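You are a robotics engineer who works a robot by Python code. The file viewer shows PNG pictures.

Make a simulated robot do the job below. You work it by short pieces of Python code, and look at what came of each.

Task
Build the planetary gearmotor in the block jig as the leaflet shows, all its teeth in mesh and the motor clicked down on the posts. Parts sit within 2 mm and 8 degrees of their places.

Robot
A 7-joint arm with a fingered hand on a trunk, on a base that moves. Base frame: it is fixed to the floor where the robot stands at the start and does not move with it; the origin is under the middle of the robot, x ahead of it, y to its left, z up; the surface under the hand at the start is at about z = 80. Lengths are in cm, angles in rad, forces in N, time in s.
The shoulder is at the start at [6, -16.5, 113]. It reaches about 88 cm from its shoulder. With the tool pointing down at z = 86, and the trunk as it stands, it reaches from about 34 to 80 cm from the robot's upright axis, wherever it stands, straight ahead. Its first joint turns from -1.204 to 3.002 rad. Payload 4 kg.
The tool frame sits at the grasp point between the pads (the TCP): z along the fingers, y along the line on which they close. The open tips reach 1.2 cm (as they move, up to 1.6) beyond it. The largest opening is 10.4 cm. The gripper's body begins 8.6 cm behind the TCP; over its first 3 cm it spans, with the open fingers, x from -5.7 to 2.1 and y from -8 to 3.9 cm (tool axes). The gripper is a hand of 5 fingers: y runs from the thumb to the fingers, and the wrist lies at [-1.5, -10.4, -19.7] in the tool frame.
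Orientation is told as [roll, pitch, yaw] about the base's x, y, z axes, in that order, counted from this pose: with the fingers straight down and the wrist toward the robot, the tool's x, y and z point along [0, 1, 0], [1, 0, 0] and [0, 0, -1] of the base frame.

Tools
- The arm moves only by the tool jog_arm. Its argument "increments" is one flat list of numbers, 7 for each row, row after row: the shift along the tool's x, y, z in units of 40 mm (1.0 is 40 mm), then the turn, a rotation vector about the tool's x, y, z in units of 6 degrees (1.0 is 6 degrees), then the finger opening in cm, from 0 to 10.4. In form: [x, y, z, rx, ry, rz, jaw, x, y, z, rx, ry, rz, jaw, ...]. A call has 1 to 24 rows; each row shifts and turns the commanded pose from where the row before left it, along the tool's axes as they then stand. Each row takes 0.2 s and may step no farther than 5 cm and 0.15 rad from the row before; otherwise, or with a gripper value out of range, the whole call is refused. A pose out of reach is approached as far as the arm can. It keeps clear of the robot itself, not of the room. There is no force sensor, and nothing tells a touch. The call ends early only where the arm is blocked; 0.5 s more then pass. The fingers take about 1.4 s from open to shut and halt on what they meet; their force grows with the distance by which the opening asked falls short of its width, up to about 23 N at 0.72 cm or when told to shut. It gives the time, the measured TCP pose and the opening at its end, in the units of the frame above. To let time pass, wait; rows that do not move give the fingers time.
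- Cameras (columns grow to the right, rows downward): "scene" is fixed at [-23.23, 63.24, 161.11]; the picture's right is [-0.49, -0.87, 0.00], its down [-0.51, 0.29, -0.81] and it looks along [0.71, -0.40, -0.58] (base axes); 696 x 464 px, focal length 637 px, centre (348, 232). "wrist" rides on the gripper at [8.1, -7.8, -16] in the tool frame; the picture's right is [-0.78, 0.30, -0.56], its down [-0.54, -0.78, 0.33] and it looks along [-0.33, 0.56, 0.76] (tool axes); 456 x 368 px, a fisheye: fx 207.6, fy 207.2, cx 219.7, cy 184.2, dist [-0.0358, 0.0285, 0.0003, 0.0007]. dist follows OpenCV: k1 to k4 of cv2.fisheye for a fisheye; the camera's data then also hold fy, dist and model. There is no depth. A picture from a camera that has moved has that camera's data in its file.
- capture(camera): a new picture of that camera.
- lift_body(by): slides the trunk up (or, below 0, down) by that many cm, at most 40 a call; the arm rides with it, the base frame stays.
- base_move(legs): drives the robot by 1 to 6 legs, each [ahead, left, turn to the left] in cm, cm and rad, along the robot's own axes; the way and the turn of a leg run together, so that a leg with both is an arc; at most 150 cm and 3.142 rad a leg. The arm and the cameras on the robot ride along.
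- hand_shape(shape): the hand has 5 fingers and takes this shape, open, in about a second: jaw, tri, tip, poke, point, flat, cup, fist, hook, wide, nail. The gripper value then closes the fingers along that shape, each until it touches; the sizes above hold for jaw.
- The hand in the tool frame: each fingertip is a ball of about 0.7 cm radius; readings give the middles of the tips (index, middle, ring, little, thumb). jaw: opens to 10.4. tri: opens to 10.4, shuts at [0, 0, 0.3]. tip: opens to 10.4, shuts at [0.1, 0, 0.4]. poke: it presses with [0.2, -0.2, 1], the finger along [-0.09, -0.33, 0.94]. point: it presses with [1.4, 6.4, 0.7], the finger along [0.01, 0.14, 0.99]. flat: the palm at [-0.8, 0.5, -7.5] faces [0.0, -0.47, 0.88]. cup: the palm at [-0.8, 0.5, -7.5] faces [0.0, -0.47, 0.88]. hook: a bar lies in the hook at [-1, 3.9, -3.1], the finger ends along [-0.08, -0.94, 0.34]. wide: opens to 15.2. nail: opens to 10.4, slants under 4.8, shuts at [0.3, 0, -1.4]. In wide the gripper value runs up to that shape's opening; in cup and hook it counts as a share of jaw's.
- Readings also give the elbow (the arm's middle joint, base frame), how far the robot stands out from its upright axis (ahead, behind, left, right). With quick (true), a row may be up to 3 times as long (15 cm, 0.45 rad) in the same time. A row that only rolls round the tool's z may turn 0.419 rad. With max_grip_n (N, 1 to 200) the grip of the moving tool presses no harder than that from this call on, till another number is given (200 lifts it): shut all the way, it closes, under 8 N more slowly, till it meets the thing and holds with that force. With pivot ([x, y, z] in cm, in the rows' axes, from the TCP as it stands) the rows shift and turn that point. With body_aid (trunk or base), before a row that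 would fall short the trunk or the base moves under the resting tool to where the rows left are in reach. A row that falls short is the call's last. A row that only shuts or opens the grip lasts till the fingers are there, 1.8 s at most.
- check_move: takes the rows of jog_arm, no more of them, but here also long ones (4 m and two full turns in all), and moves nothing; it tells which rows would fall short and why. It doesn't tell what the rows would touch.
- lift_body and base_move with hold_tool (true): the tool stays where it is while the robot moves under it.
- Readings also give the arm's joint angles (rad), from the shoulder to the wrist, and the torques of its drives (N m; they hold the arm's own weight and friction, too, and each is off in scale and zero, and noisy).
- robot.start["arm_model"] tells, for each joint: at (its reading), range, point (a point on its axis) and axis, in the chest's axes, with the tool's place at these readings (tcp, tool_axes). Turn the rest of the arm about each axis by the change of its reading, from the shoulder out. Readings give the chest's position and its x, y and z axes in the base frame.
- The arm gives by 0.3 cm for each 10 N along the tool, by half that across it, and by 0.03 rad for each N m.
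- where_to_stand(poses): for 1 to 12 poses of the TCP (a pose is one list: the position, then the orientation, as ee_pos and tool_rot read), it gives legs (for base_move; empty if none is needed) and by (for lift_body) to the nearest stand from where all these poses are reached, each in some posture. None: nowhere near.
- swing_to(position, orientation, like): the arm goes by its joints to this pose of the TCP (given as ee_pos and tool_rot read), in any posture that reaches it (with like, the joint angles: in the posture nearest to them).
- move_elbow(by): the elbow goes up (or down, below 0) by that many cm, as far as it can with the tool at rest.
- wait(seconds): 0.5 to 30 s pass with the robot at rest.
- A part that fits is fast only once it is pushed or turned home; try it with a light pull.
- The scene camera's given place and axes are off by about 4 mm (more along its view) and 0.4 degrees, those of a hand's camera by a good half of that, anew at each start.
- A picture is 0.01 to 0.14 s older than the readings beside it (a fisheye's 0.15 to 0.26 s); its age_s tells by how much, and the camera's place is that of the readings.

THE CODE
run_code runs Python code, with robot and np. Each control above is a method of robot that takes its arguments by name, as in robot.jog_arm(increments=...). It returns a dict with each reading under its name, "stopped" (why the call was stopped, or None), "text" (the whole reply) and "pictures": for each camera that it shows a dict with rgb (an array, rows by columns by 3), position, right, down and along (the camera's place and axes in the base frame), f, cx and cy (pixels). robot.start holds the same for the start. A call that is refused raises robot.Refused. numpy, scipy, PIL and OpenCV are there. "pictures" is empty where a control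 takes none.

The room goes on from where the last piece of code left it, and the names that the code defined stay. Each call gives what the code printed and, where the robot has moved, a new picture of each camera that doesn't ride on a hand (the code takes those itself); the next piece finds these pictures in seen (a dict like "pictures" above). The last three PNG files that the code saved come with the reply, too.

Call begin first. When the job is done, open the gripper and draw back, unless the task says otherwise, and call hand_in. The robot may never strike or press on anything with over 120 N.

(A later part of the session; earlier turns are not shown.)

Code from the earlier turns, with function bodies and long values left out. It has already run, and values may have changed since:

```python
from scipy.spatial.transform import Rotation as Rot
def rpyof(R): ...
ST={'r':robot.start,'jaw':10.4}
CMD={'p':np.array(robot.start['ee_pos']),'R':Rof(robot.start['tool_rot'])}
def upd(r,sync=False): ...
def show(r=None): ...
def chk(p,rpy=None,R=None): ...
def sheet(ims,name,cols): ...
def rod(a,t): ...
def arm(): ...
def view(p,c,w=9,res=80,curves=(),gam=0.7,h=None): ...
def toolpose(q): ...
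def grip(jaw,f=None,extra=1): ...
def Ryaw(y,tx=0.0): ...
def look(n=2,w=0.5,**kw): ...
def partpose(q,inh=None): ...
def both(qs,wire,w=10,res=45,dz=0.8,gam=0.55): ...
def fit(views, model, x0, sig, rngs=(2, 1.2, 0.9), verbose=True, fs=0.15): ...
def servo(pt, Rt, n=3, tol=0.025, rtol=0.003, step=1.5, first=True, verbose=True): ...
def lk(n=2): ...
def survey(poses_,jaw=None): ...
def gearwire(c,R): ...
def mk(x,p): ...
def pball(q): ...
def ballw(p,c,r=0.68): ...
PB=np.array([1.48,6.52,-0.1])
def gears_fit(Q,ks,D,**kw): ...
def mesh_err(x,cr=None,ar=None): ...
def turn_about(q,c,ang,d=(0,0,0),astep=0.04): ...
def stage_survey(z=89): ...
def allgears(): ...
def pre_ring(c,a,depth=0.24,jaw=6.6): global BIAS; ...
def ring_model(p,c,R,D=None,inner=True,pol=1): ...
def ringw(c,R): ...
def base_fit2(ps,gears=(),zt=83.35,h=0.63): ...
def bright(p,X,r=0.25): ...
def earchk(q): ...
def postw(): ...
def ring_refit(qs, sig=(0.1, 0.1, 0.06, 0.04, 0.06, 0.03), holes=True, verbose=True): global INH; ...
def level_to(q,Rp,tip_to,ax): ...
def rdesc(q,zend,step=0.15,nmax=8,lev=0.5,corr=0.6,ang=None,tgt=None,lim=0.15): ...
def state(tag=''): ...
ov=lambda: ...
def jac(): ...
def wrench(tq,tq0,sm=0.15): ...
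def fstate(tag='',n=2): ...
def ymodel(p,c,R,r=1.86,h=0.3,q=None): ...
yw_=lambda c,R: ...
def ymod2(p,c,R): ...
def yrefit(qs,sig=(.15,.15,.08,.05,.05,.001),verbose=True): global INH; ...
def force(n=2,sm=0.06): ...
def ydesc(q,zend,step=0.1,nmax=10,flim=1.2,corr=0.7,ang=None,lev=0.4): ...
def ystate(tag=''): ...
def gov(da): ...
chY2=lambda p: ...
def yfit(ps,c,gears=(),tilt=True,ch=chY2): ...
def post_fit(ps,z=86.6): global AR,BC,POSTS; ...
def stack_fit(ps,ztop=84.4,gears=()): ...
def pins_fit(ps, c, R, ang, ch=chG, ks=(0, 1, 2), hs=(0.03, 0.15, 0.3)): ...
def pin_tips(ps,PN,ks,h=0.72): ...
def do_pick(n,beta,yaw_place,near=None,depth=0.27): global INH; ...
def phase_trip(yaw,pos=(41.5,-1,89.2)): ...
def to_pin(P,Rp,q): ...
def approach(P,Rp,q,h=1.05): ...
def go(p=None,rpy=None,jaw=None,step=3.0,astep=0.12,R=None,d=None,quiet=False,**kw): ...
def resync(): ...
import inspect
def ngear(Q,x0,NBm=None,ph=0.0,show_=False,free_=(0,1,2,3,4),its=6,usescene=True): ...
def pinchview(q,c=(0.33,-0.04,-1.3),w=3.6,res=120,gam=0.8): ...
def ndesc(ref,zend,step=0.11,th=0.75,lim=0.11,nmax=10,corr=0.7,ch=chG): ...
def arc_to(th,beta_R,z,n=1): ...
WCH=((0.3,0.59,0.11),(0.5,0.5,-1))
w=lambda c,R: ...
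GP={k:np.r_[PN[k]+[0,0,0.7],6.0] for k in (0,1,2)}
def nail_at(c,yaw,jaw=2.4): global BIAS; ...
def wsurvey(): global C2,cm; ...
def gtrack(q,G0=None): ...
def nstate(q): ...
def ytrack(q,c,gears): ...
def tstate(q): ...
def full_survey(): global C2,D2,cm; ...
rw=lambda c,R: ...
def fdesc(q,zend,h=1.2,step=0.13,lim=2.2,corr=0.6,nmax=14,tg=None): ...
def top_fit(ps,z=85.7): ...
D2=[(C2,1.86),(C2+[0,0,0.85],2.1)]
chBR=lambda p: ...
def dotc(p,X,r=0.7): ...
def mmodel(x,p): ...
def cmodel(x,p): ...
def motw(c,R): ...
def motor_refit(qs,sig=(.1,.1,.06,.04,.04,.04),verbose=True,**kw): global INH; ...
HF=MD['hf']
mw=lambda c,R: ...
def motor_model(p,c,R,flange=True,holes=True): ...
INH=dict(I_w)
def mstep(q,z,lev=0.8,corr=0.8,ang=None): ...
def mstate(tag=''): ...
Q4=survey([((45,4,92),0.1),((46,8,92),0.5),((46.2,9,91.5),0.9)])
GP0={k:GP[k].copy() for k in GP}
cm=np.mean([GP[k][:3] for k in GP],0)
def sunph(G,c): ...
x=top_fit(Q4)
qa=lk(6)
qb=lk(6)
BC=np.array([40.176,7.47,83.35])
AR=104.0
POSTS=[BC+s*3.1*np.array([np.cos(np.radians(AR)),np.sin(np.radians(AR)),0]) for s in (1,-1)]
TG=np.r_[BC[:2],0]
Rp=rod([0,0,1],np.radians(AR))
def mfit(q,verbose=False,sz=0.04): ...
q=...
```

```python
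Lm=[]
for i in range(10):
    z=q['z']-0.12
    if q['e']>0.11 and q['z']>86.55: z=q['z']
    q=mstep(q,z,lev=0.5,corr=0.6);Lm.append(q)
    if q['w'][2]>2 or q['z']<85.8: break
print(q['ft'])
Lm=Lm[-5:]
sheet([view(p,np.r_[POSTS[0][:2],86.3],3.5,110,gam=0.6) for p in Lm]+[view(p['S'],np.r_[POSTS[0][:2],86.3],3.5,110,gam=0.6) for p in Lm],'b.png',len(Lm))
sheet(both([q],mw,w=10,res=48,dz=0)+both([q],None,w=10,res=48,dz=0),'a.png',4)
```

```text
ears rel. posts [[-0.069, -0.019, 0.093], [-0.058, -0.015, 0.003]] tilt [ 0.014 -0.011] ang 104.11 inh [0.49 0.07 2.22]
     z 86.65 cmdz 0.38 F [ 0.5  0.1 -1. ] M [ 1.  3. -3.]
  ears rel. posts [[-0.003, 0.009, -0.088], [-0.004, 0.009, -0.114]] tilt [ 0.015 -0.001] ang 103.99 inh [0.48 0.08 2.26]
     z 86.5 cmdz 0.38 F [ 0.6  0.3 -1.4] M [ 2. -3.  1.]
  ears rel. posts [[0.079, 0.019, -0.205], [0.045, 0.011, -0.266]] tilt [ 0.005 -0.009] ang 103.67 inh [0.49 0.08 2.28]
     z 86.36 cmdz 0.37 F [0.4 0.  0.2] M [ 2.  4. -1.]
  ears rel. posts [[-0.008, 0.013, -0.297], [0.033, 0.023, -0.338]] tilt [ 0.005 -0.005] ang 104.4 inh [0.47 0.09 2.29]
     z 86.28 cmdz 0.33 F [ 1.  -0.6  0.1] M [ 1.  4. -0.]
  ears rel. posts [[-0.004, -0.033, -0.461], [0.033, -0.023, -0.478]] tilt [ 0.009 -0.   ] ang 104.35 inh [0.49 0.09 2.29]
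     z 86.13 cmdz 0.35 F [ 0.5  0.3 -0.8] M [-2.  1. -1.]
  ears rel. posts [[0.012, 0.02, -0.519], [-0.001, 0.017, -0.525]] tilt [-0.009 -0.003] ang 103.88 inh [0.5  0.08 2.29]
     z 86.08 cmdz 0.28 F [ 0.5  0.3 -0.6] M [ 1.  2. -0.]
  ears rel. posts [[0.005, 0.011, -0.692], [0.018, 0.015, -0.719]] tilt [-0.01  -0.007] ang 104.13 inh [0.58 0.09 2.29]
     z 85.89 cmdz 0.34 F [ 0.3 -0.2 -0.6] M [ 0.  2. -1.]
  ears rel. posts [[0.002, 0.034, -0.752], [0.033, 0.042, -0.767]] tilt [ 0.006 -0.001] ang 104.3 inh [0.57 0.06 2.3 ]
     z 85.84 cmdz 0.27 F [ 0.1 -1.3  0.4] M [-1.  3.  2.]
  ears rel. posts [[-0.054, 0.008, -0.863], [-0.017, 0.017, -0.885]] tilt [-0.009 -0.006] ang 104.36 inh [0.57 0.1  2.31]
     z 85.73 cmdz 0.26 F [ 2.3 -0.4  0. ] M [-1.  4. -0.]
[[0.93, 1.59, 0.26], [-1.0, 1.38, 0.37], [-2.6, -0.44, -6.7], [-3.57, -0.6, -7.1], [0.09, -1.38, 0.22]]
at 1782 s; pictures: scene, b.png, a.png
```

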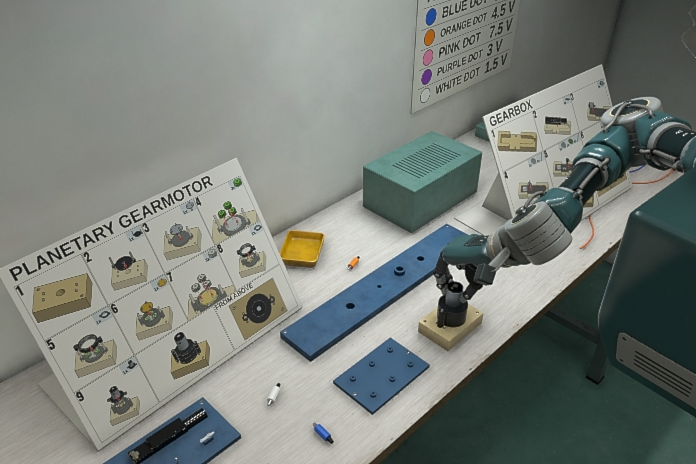

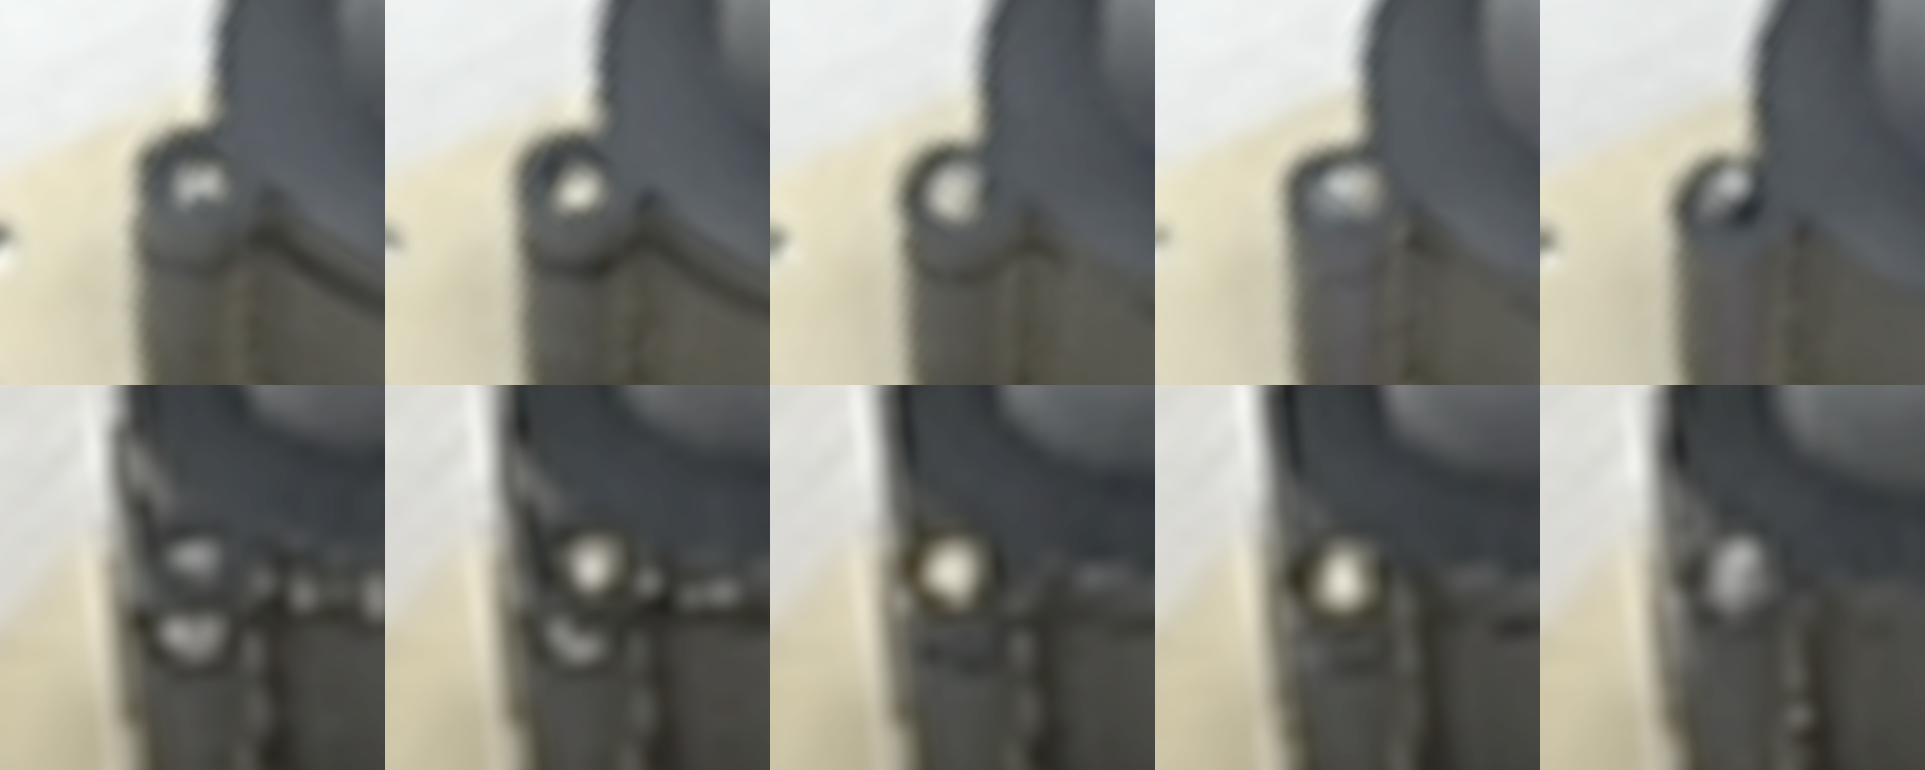

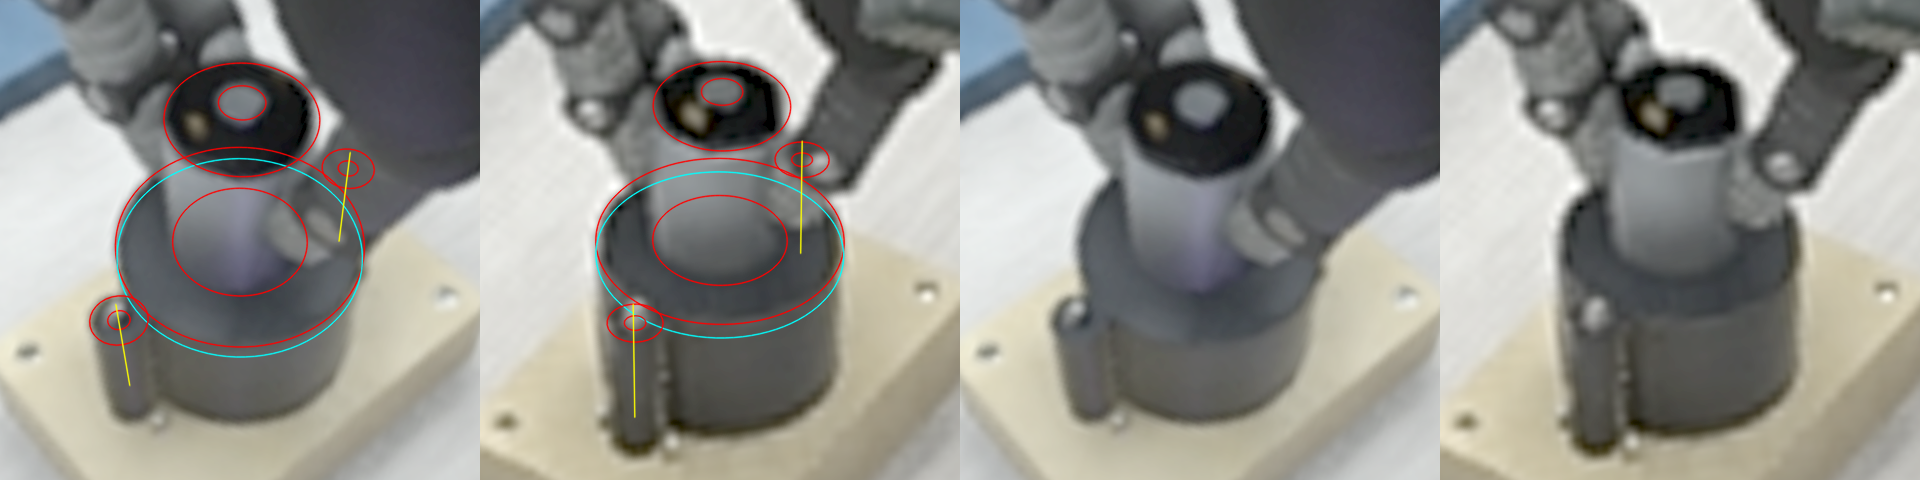

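```python
for i in range(4):
    go(d=[0.02,0,-0.1],quiet=True);q=mstate('push')
    if q['w'][2]>6: break
print(q['ft'])
sheet(both([q],mw,w=10,res=48,dz=0)+both([q],None,w=10,res=48,dz=0),'a.png',4)
```

```text
ears rel. posts [[-0.069, -0.0, -0.846], [0.104, 0.045, -0.816]] tilt [-0.005  0.004] ang 105.65 inh [0.66 0.11 2.3 ]
    push z 85.77 tcp [40.02  6.92 88.47] cmdz 0.12 F [ 1.4 -2.   5. ] M [ 1. -3. -3.] 1.55
  ears rel. posts [[-0.087, 0.003, -0.842], [0.085, 0.049, -0.806]] tilt [-0.003  0.005] ang 105.65 inh [0.73 0.02 2.31]
    push z 85.78 tcp [40.08  6.89 88.5 ] cmdz -0.02 F [ 1.8 -2.8  5.5] M [-1. -2. -4.] 1.41
  ears rel. posts [[-0.099, 0.007, -0.832], [0.074, 0.053, -0.797]] tilt [-0.001  0.006] ang 105.66 inh [0.73 0.01 2.29]
    push z 85.79 tcp [40.09  6.9  88.49] cmdz -0.1 F [ 0.9 -2.2  7.7] M [-1. -6. -3.] 1.41
[[1.0, 1.59, 0.4], [-0.94, 1.23, 0.39], [-2.6, -0.44, -6.7], [-3.57, -0.6, -7.1], [0.03, -1.34, 0.32]]
at 1790 s; pictures: scene, a.png
```

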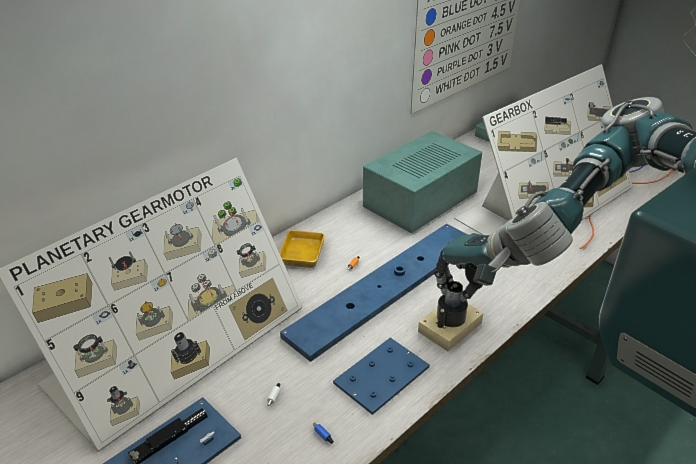

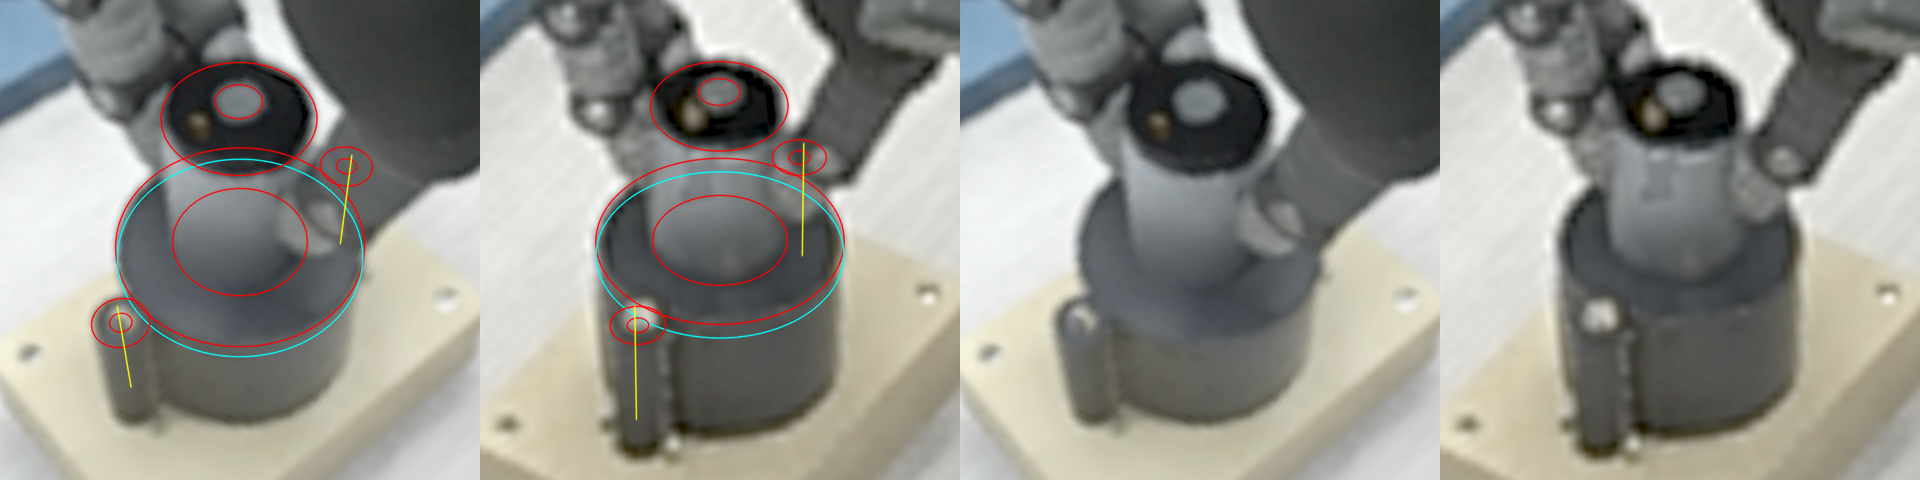

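```python
go(d=[0,0.05,0.2],step=0.1,quiet=True);grip(4.8,10,2);print(force(1).round(1));go(d=[0,0.2,1.5],step=0.4,quiet=True);go(d=[0,0,3.5],step=1,quiet=True);show()
def msurvey():
    Q=survey([((46.5,10,93.5),1.3),((45,10,93.5),0.8),((45.5,5.5,93.5),1.05),((44.5,3.5,93.5),0.1),((41.5,1.5,93.5),-0.4),((39,4,93.5),0.3),((38,6,93),0.9)],jaw=8.0)
    for p in Q: p['fi']=(0,1)
    return Q
Q5=msurvey()
def seat_fit(Q):
    def model(x,p):
        c=x[:3];R=Rot.from_rotvec([x[3],x[4],0]).as_matrix()@rod([0,0,1],x[5]);return motor_model(p,c,R)
    V=[]
    for p in Q: p['W']=p;V.append(p)
    S=dict(Q[3]['S']);S['W']=Q[3];V.append(S)
    return fit(V,model,np.r_[BC[:2],86.15,0,0,np.radians(105)],[.2,.2,.3,.05,.05,.05])
xs=seat_fit(Q5);cs=xs[:3];Rs=Rot.from_rotvec([xs[3],xs[4],0]).as_matrix()@rod([0,0,1],xs[5])
sheet([view(p,cs+[0,0,0.3],10,48,motw(cs,Rs),gam=0.55) for p in Q5+[Q5[3]['S']]],'a.png',4)
sheet([view(p,cs+[0,0,0.3],10,48,gam=0.5) for p in Q5+[Q5[3]['S']]],'b.png',4)
```

```text
w 4.73 [[0.97, 3.05, 0.35], [-0.88, 3.05, 0.41], [-2.48, -0.76, -5.59], [-3.65, -0.75, -6.21], [-0.13, -3.16, 0.3]] None
[ 0.3  0.3  0.7  1.8  3.9 -4. ]
t 1795.8 pos [39.98, 7.18, 93.34] rot [-0.07, -0.097, 0.289] w 4.73 stop None | cmd [39.88  7.28 93.58] [-0.07  -0.1    0.298]
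fit n 866 med 0.156 x [40.194, 7.479, 86.13, 0.001, 0.002, 1.852] sd [0.003, 0.002, 0.007, 0.001, 0.001, 0.002]
at 1811 s; pictures: scene, a.png, b.png
```

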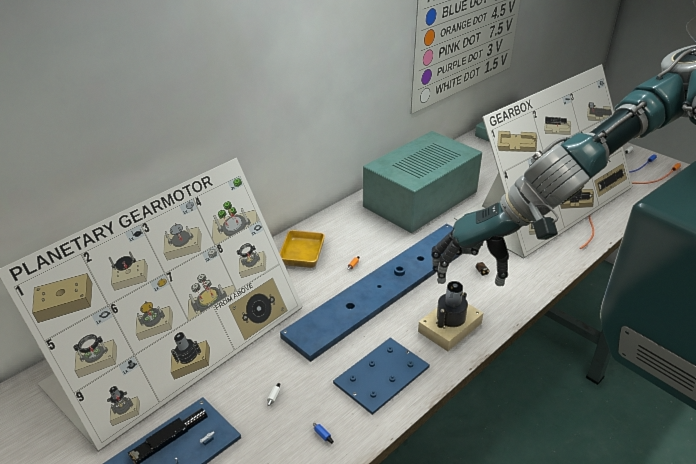

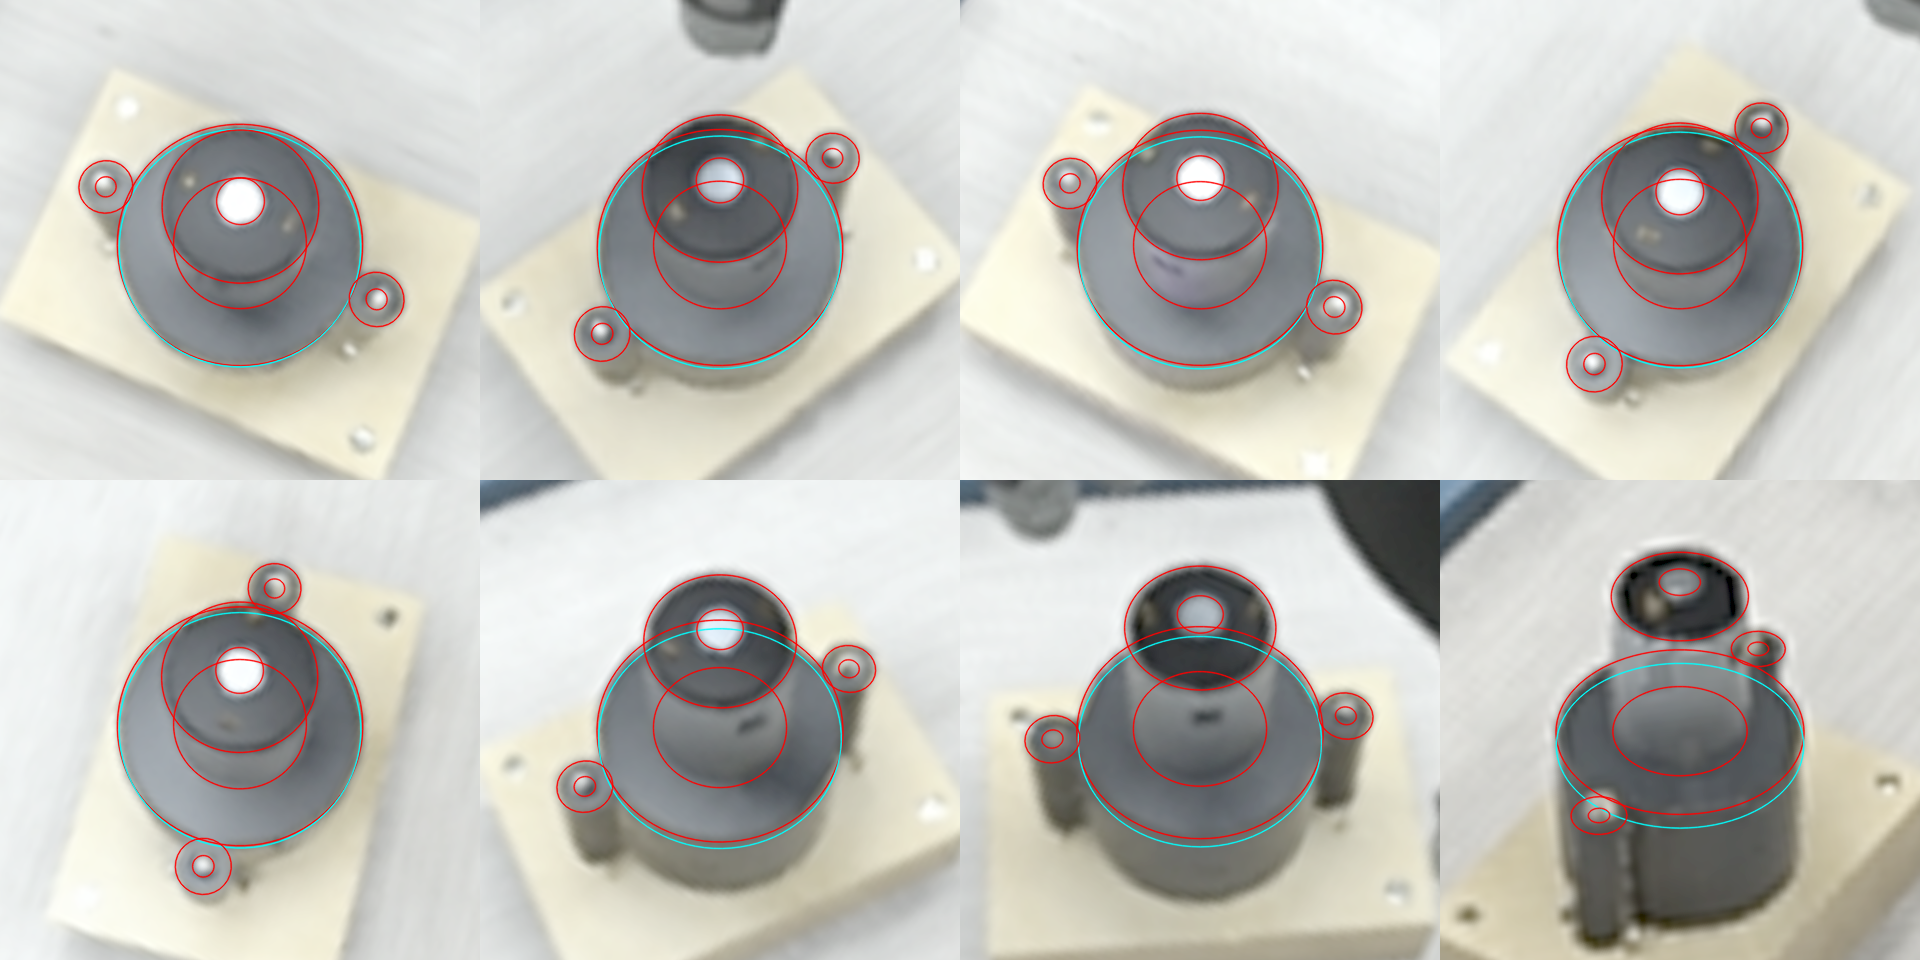

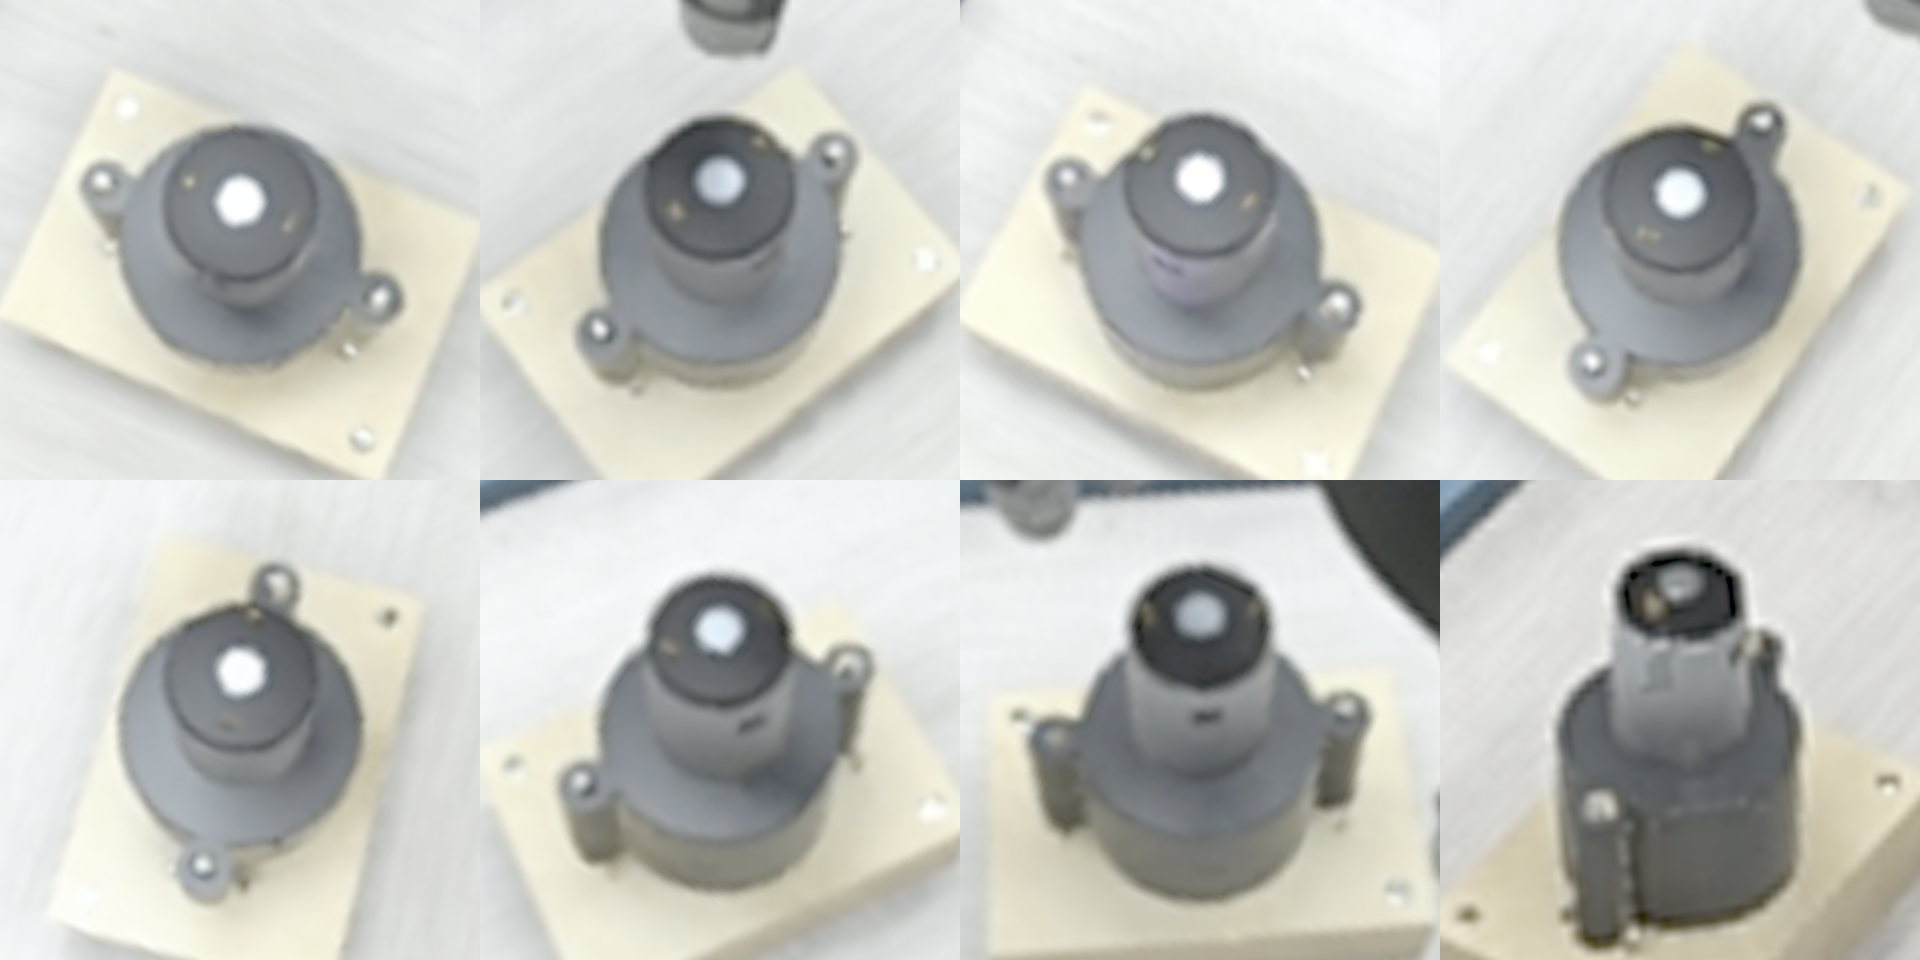

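```python
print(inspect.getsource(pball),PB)
go([38,5,97],R=Ryaw(0.267),quiet=True);upd(robot.hand_shape(shape='point'));q=resync();show();print(ST['r']['fingertips'],ST['jaw'])
BOSS=cs+[0,0,4.05];Rg=Ryaw(0.267)
tp=BOSS+[0,0,0.5]-Rg@np.array(PB)
go([tp[0],tp[1],96],R=Rg,quiet=True);go(tp+[0,0,2.5],step=1,quiet=True);q=look(2);BIAS={'p':CMD['p']-toolpose(q)[0],'R':CMD['R']@toolpose(q)[1].T}
q=servo(tp+[0,0,0.6],Rg,n=2,tol=0.06,rtol=0.01,step=0.5);q=lk(4);show();print(q['ft']);arm()
free=np.mean([upd(robot.wait(seconds=0.5))['joint torques'] for i in range(3)],0)
t,R=toolpose(q)
sheet([view(p,BOSS,9,60,motw(cs,Rs)+[ballw(p,t+R@np.array(PB),0.6)],gam=0.6) for p in (q,q['S'])],'a.png',2)
```

```text
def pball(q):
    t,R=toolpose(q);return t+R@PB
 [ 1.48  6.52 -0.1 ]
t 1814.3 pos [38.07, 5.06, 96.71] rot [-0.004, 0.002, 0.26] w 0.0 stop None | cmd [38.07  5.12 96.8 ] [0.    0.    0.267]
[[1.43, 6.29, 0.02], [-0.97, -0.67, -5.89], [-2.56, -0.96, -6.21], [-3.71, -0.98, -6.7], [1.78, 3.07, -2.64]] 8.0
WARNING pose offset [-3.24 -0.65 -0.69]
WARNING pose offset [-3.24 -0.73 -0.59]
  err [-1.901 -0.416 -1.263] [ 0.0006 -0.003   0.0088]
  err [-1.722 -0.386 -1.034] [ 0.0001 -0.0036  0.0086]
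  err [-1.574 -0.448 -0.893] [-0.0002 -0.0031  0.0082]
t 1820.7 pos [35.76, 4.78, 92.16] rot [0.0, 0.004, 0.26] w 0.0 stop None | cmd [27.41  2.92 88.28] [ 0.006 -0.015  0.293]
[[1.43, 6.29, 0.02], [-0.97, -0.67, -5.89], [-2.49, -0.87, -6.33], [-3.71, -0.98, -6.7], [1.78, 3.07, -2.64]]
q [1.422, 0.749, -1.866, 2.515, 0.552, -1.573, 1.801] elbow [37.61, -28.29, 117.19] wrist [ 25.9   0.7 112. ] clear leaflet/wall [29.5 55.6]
at 1822 s; pictures: scene, a.png
```

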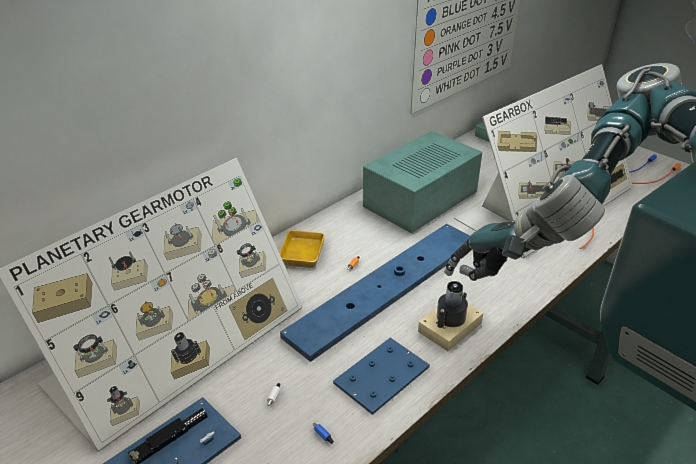

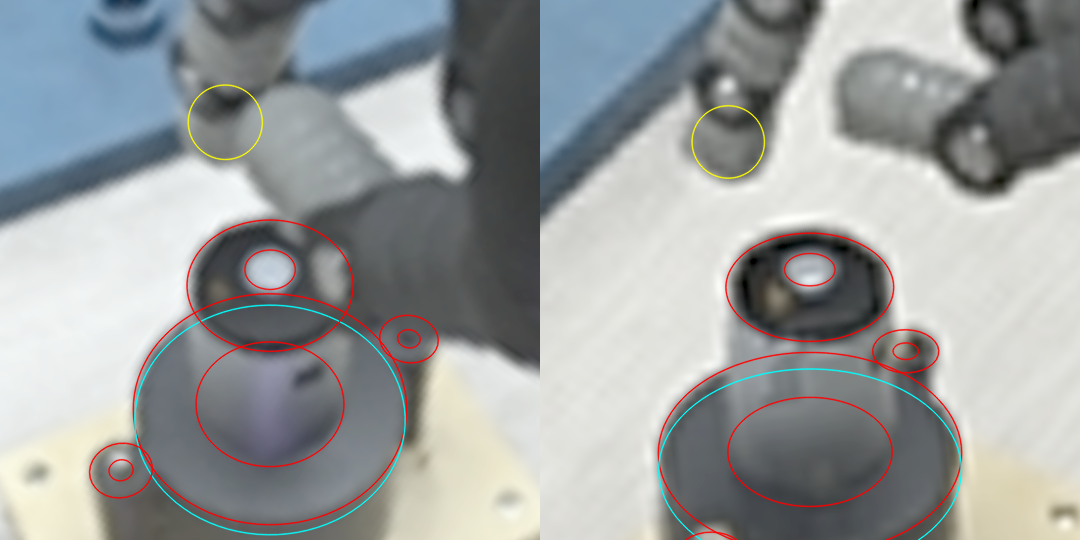

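```python
print(ST['r']['stopped'])
q=resync();CMD['R']=Ryaw(0.267);show()
go(d=[0.5,0,1.5],step=1,quiet=True);show()
go(d=[2.5,1,2.5],step=1,quiet=True);show();q=look(2);print(toolpose(q)[0],rpyof(toolpose(q)[1]));arm()
```

```text
None
t 1822.7 pos [35.76, 4.78, 92.16] rot [0.0, 0.004, 0.26] w 0.0 stop None | cmd [35.88  4.78 92.08] [0.    0.    0.267]
t 1823.6 pos [36.51, 4.82, 93.51] rot [-0.005, 0.01, 0.259] w 0.0 stop None | cmd [36.38  4.78 93.58] [0.    0.    0.267]
t 1824.8 pos [39.07, 5.88, 95.97] rot [-0.005, 0.01, 0.259] w 0.0 stop None | cmd [38.88  5.78 96.08] [0.    0.    0.267]
[38.95228715  5.81080837 95.92074496] [-0.00524031  0.01125441  0.25836539]
q [1.518, 0.752, -1.773, 2.45, 0.728, -1.534, 1.71] elbow [38.01, -28.2, 120.13] wrist [ 29.    2.  115.9] clear leaflet/wall [30.8 52.7]
at 1825 s; pictures: scene
```

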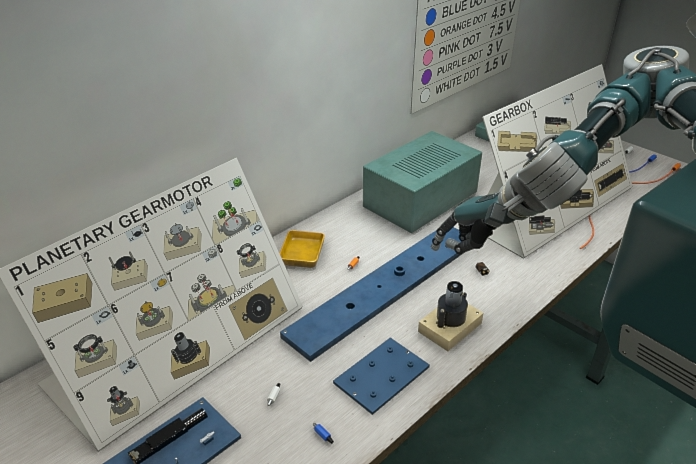

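```python
go([41,6.5,96.5],quiet=True);upd(robot.hand_shape(shape='poke'));q=resync();show();print(ST['r']['fingertips'])
ft=np.array(ST['r']['fingertips']);KB=ft[0]+[0.1,0.15,-0.15];print(KB)
for tl in (0,0.15,0.3):
    Rg=Ryaw(0.4)@rod([1,0,0],-tl);print(tl,(Rg@[-0.09,-0.33,0.94]).round(2),rpyof(Rg).round(2));chk(BOSS+[0,0,0]-Rg@KB,R=Rg)
```

```text
t 1828.0 pos [41.11, 6.46, 96.32] rot [-0.006, 0.011, 0.259] w 0.0 stop None | cmd [41.1   6.5  96.29] [0.    0.    0.267]
[[0.26, 0.14, 0.39], [-0.89, -0.36, -4.72], [-2.43, -0.73, -5.46], [-3.77, -0.85, -6.18], [0.8, -0.35, -3.95]]
[0.36 0.29 0.24]
0 [-0.27 -0.21 -0.94] [0.  0.  0.4]
every row is in reach
fingertips at the last pose, as now bent (base frame): [[40.0, 7.2, 90.2], [40.0, 6.0, 95.2], [40.3, 4.5, 96.1], [40.7, 3.3, 96.8], [39.4, 7.6, 94.4]]
0.15 [-0.14 -0.16 -0.98] [-0.   -0.15  0.4 ]
every row is in reach
fingertips at the last pose, as now bent (base frame): [[40.0, 7.2, 90.2], [39.3, 5.8, 95.1], [39.6, 4.1, 95.9], [39.8, 2.9, 96.5], [38.9, 7.4, 94.3]]
0.3 [ 0.  -0.1 -1. ] [ 0.  -0.3  0.4]
every row is in reach
fingertips at the last pose, as now bent (base frame): [[40.0, 7.2, 90.2], [38.7, 5.5, 94.8], [38.8, 3.8, 95.5], [39.0, 2.6, 96.2], [38.3, 7.2, 94.1]]
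at 1828 s; pictures: scene
```

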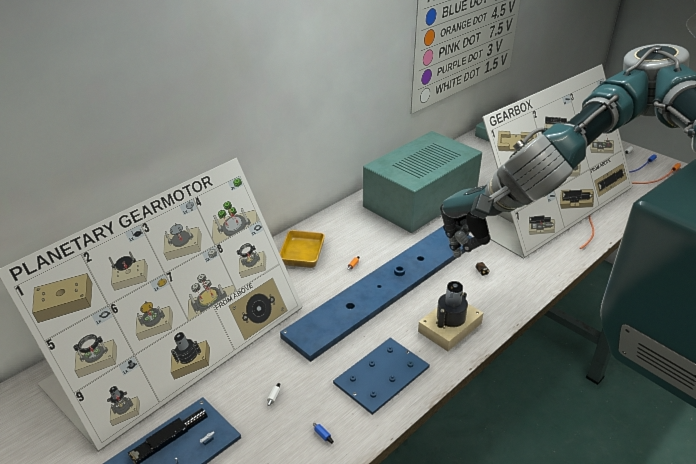

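```python
Rg=Ryaw(0.4)@rod([1,0,0],-0.15);tp=BOSS+[0,0,0.65]-Rg@KB
go(tp+[0,0,3],R=Rg,step=1,astep=0.06,quiet=True);show();q=look(2);BIAS={'p':CMD['p']-toolpose(q)[0],'R':CMD['R']@toolpose(q)[1].T}
assert np.abs(BIAS['p']).max()<0.8
q=servo(tp+[0,0,0.6],Rg,n=2,tol=0.06,rtol=0.015,step=0.5);q=lk(4);show();print(q['ft']);arm()
free=np.mean([upd(robot.wait(seconds=0.5))['joint torques'] for i in range(3)],0)
t,R=toolpose(q)
sheet([view(p,BOSS,7,80,motw(cs,Rs)+[ballw(p,t+R@KB,0.65)],gam=0.6) for p in (q,q['S'])],'a.png',2)
```

```text
t 1829.3 pos [39.76, 6.98, 93.97] rot [-0.006, -0.141, 0.396] w 0.0 stop None | cmd [40.04  7.02 94.02] [-0.   -0.15  0.4 ]
  err [ 0.006  0.011 -0.034] [-0.0069 -0.001  -0.0034]
t 1832.1 pos [40.01, 6.96, 91.71] rot [0.007, -0.154, 0.402] w 0.0 stop None | cmd [40.16  7.07 91.59] [ 0.006 -0.16   0.404]
[[0.17, -0.03, 0.3], [-0.89, -0.36, -4.72], [-2.43, -0.73, -5.46], [-3.77, -0.85, -6.18], [0.54, -0.32, -4.12]]
q [1.403, 0.784, -1.906, 2.44, 0.325, -1.398, 1.679] elbow [37.09, -29.36, 116.65] wrist [ 28.1   0.4 109.6] clear leaflet/wall [29.7 53.3]
at 1834 s; pictures: scene, a.png
```

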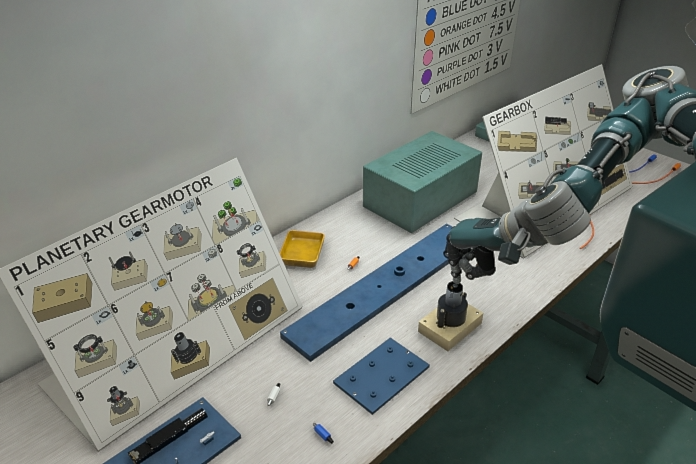

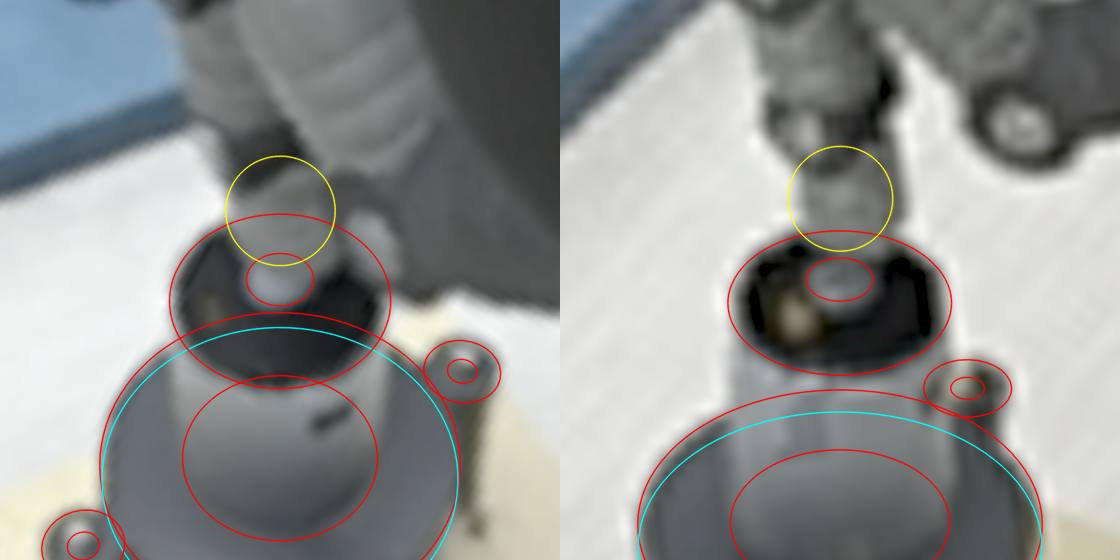

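```python
go(d=[0.13,0.12,-0.2],step=0.2,quiet=True)
def pstate():
    T=[upd(robot.wait(seconds=0.5))['joint torques'] for i in range(1)];q=look(2,0);q['ft']=ST['r']['fingertips'];t,R=toolpose(q);w=wrench(np.mean(T,0),free,0.1);b=t+R@(np.array(q['ft'][0])+[0.1,0.15,-0.15])
    print('ball',(b-BOSS).round(2),'cmdz',round(CMD['p'][2]-t[2],2),'F',w[:3].round(1),q['ft'][0],ST['r']['stopped']);q['w']=w;q['b']=b;return q
q=pstate();Lp=[]
for i in range(12):
    e=(BOSS-q['b'])[:2]*(0.5 if q['w'][2]<2 else 0)
    go(d=[e[0],e[1],-0.15],step=0.1,quiet=True);q=pstate();Lp.append(q)
    if q['w'][2]>18 or np.hypot(*q['w'][:2])>6 or np.hypot(*(q['b']-BOSS)[:2])>0.45: break
q=lk(4)
sheet([view(p,BOSS-[0,0,2.5],11,52,motw(cs,Rs),gam=0.6) for p in (q,q['S'])],'a.png',2)
```

```text
ball [ 0.01 -0.03  1.09] cmdz -0.0 F [-0.  -0.  -0.4] [0.17, -0.03, 0.3] None
ball [0.06 0.02 1.  ] cmdz -0.07 F [ 0.3 -0.1 -0.2] [0.17, -0.03, 0.3] None
ball [0.03 0.04 0.87] cmdz -0.08 F [ 0.7  0.4 -0.4] [0.17, -0.03, 0.3] None
ball [-0.01  0.02  0.74] cmdz -0.11 F [0.2 0.3 0.1] [0.17, -0.03, 0.3] None
ball [ 0.02 -0.02  0.6 ] cmdz -0.12 F [-0.1  0.5  0.4] [0.17, -0.03, 0.3] None
ball [0.02 0.02 0.57] cmdz -0.24 F [-0.4 -0.4  3.1] [0.21, -0.1, 0.3] None
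ball [0.14 0.01 0.57] cmdz -0.37 F [-0.2 -1.8  7.8] [0.14, 0.04, 0.29] None
ball [0.13 0.02 0.64] cmdz -0.58 F [-1.3 -1.5 10.3] [0.14, 0.04, 0.29] None
ball [0.22 0.06 0.67] cmdz -0.7 F [ 1.2 -2.2 10.9] [0.14, 0.05, 0.22] None
ball [-0.1  -0.04  0.64] cmdz -0.8 F [ 6.8  0.6 12.8] [0.19, -0.57, 0.11] None
at 1847 s; pictures: scene, a.png
```

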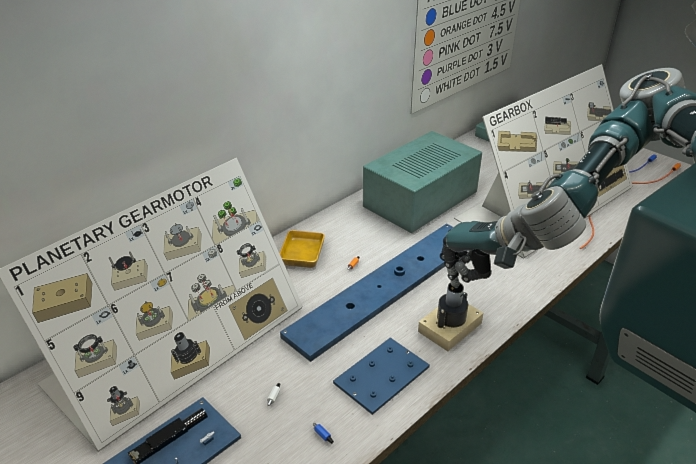

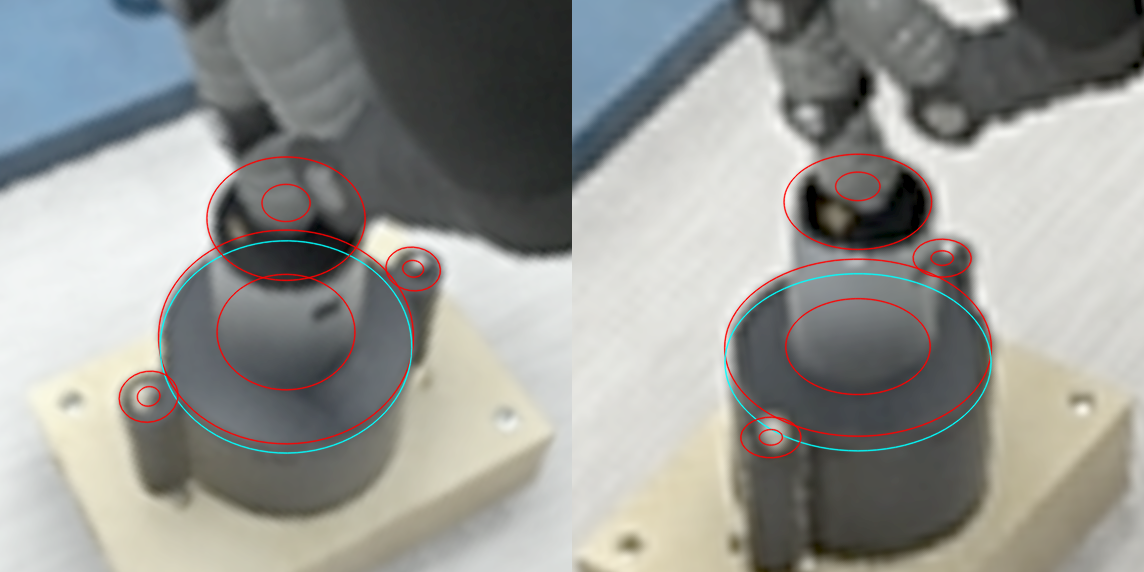

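```python
go(d=[0,0,0.5],step=0.1,quiet=True);q=pstate();go(d=[0,0,0.6],step=0.2,quiet=True);q=pstate();go(d=[0,0,3.5],step=1,quiet=True);show()
go([42,7,96],R=Ryaw(0.4),quiet=True);upd(robot.hand_shape(shape='tri'));q=resync();show()
Q5=msurvey();show()
xs=seat_fit(Q5);cs=xs[:3];Rs=Rot.from_rotvec([xs[3],xs[4],0]).as_matrix()@rod([0,0,1],xs[5])
sheet([view(p,cs+[0,0,0.3],10,48,motw(cs,Rs),gam=0.55) for p in Q5+[Q5[3]['S']]],'a.png',4)
```

```text
ball [-0.57 -0.05  0.69] cmdz -0.23 F [-1.1  0.7  2.3] [0.27, -0.57, -0.01] None
ball [-0.07  0.21  1.02] cmdz -0.19 F [-0.3  0.   0.3] [0.33, -0.05, 0.3] None
t 1851.8 pos [40.24, 7.16, 94.76] rot [0.002, -0.151, 0.401] w 0.0 stop None | cmd [40.24  7.18 94.64] [ 0.006 -0.16   0.404]
t 1854.3 pos [41.79, 7.06, 96.11] rot [-0.008, 0.008, 0.396] w 9.68 stop None | cmd [41.95  6.96 96.14] [0.  0.  0.4]
t 1869.7 pos [38.03, 5.97, 93.03] rot [0.005, 0.012, 0.891] w 7.98 stop None | cmd [38.  6. 93.] [0.  0.  0.9]
fit n 867 med 0.152 x [40.218, 7.485, 86.122, 0.001, 0.003, 1.835] sd [0.003, 0.002, 0.007, 0.001, 0.001, 0.002]
at 1870 s; pictures: scene, a.png
```

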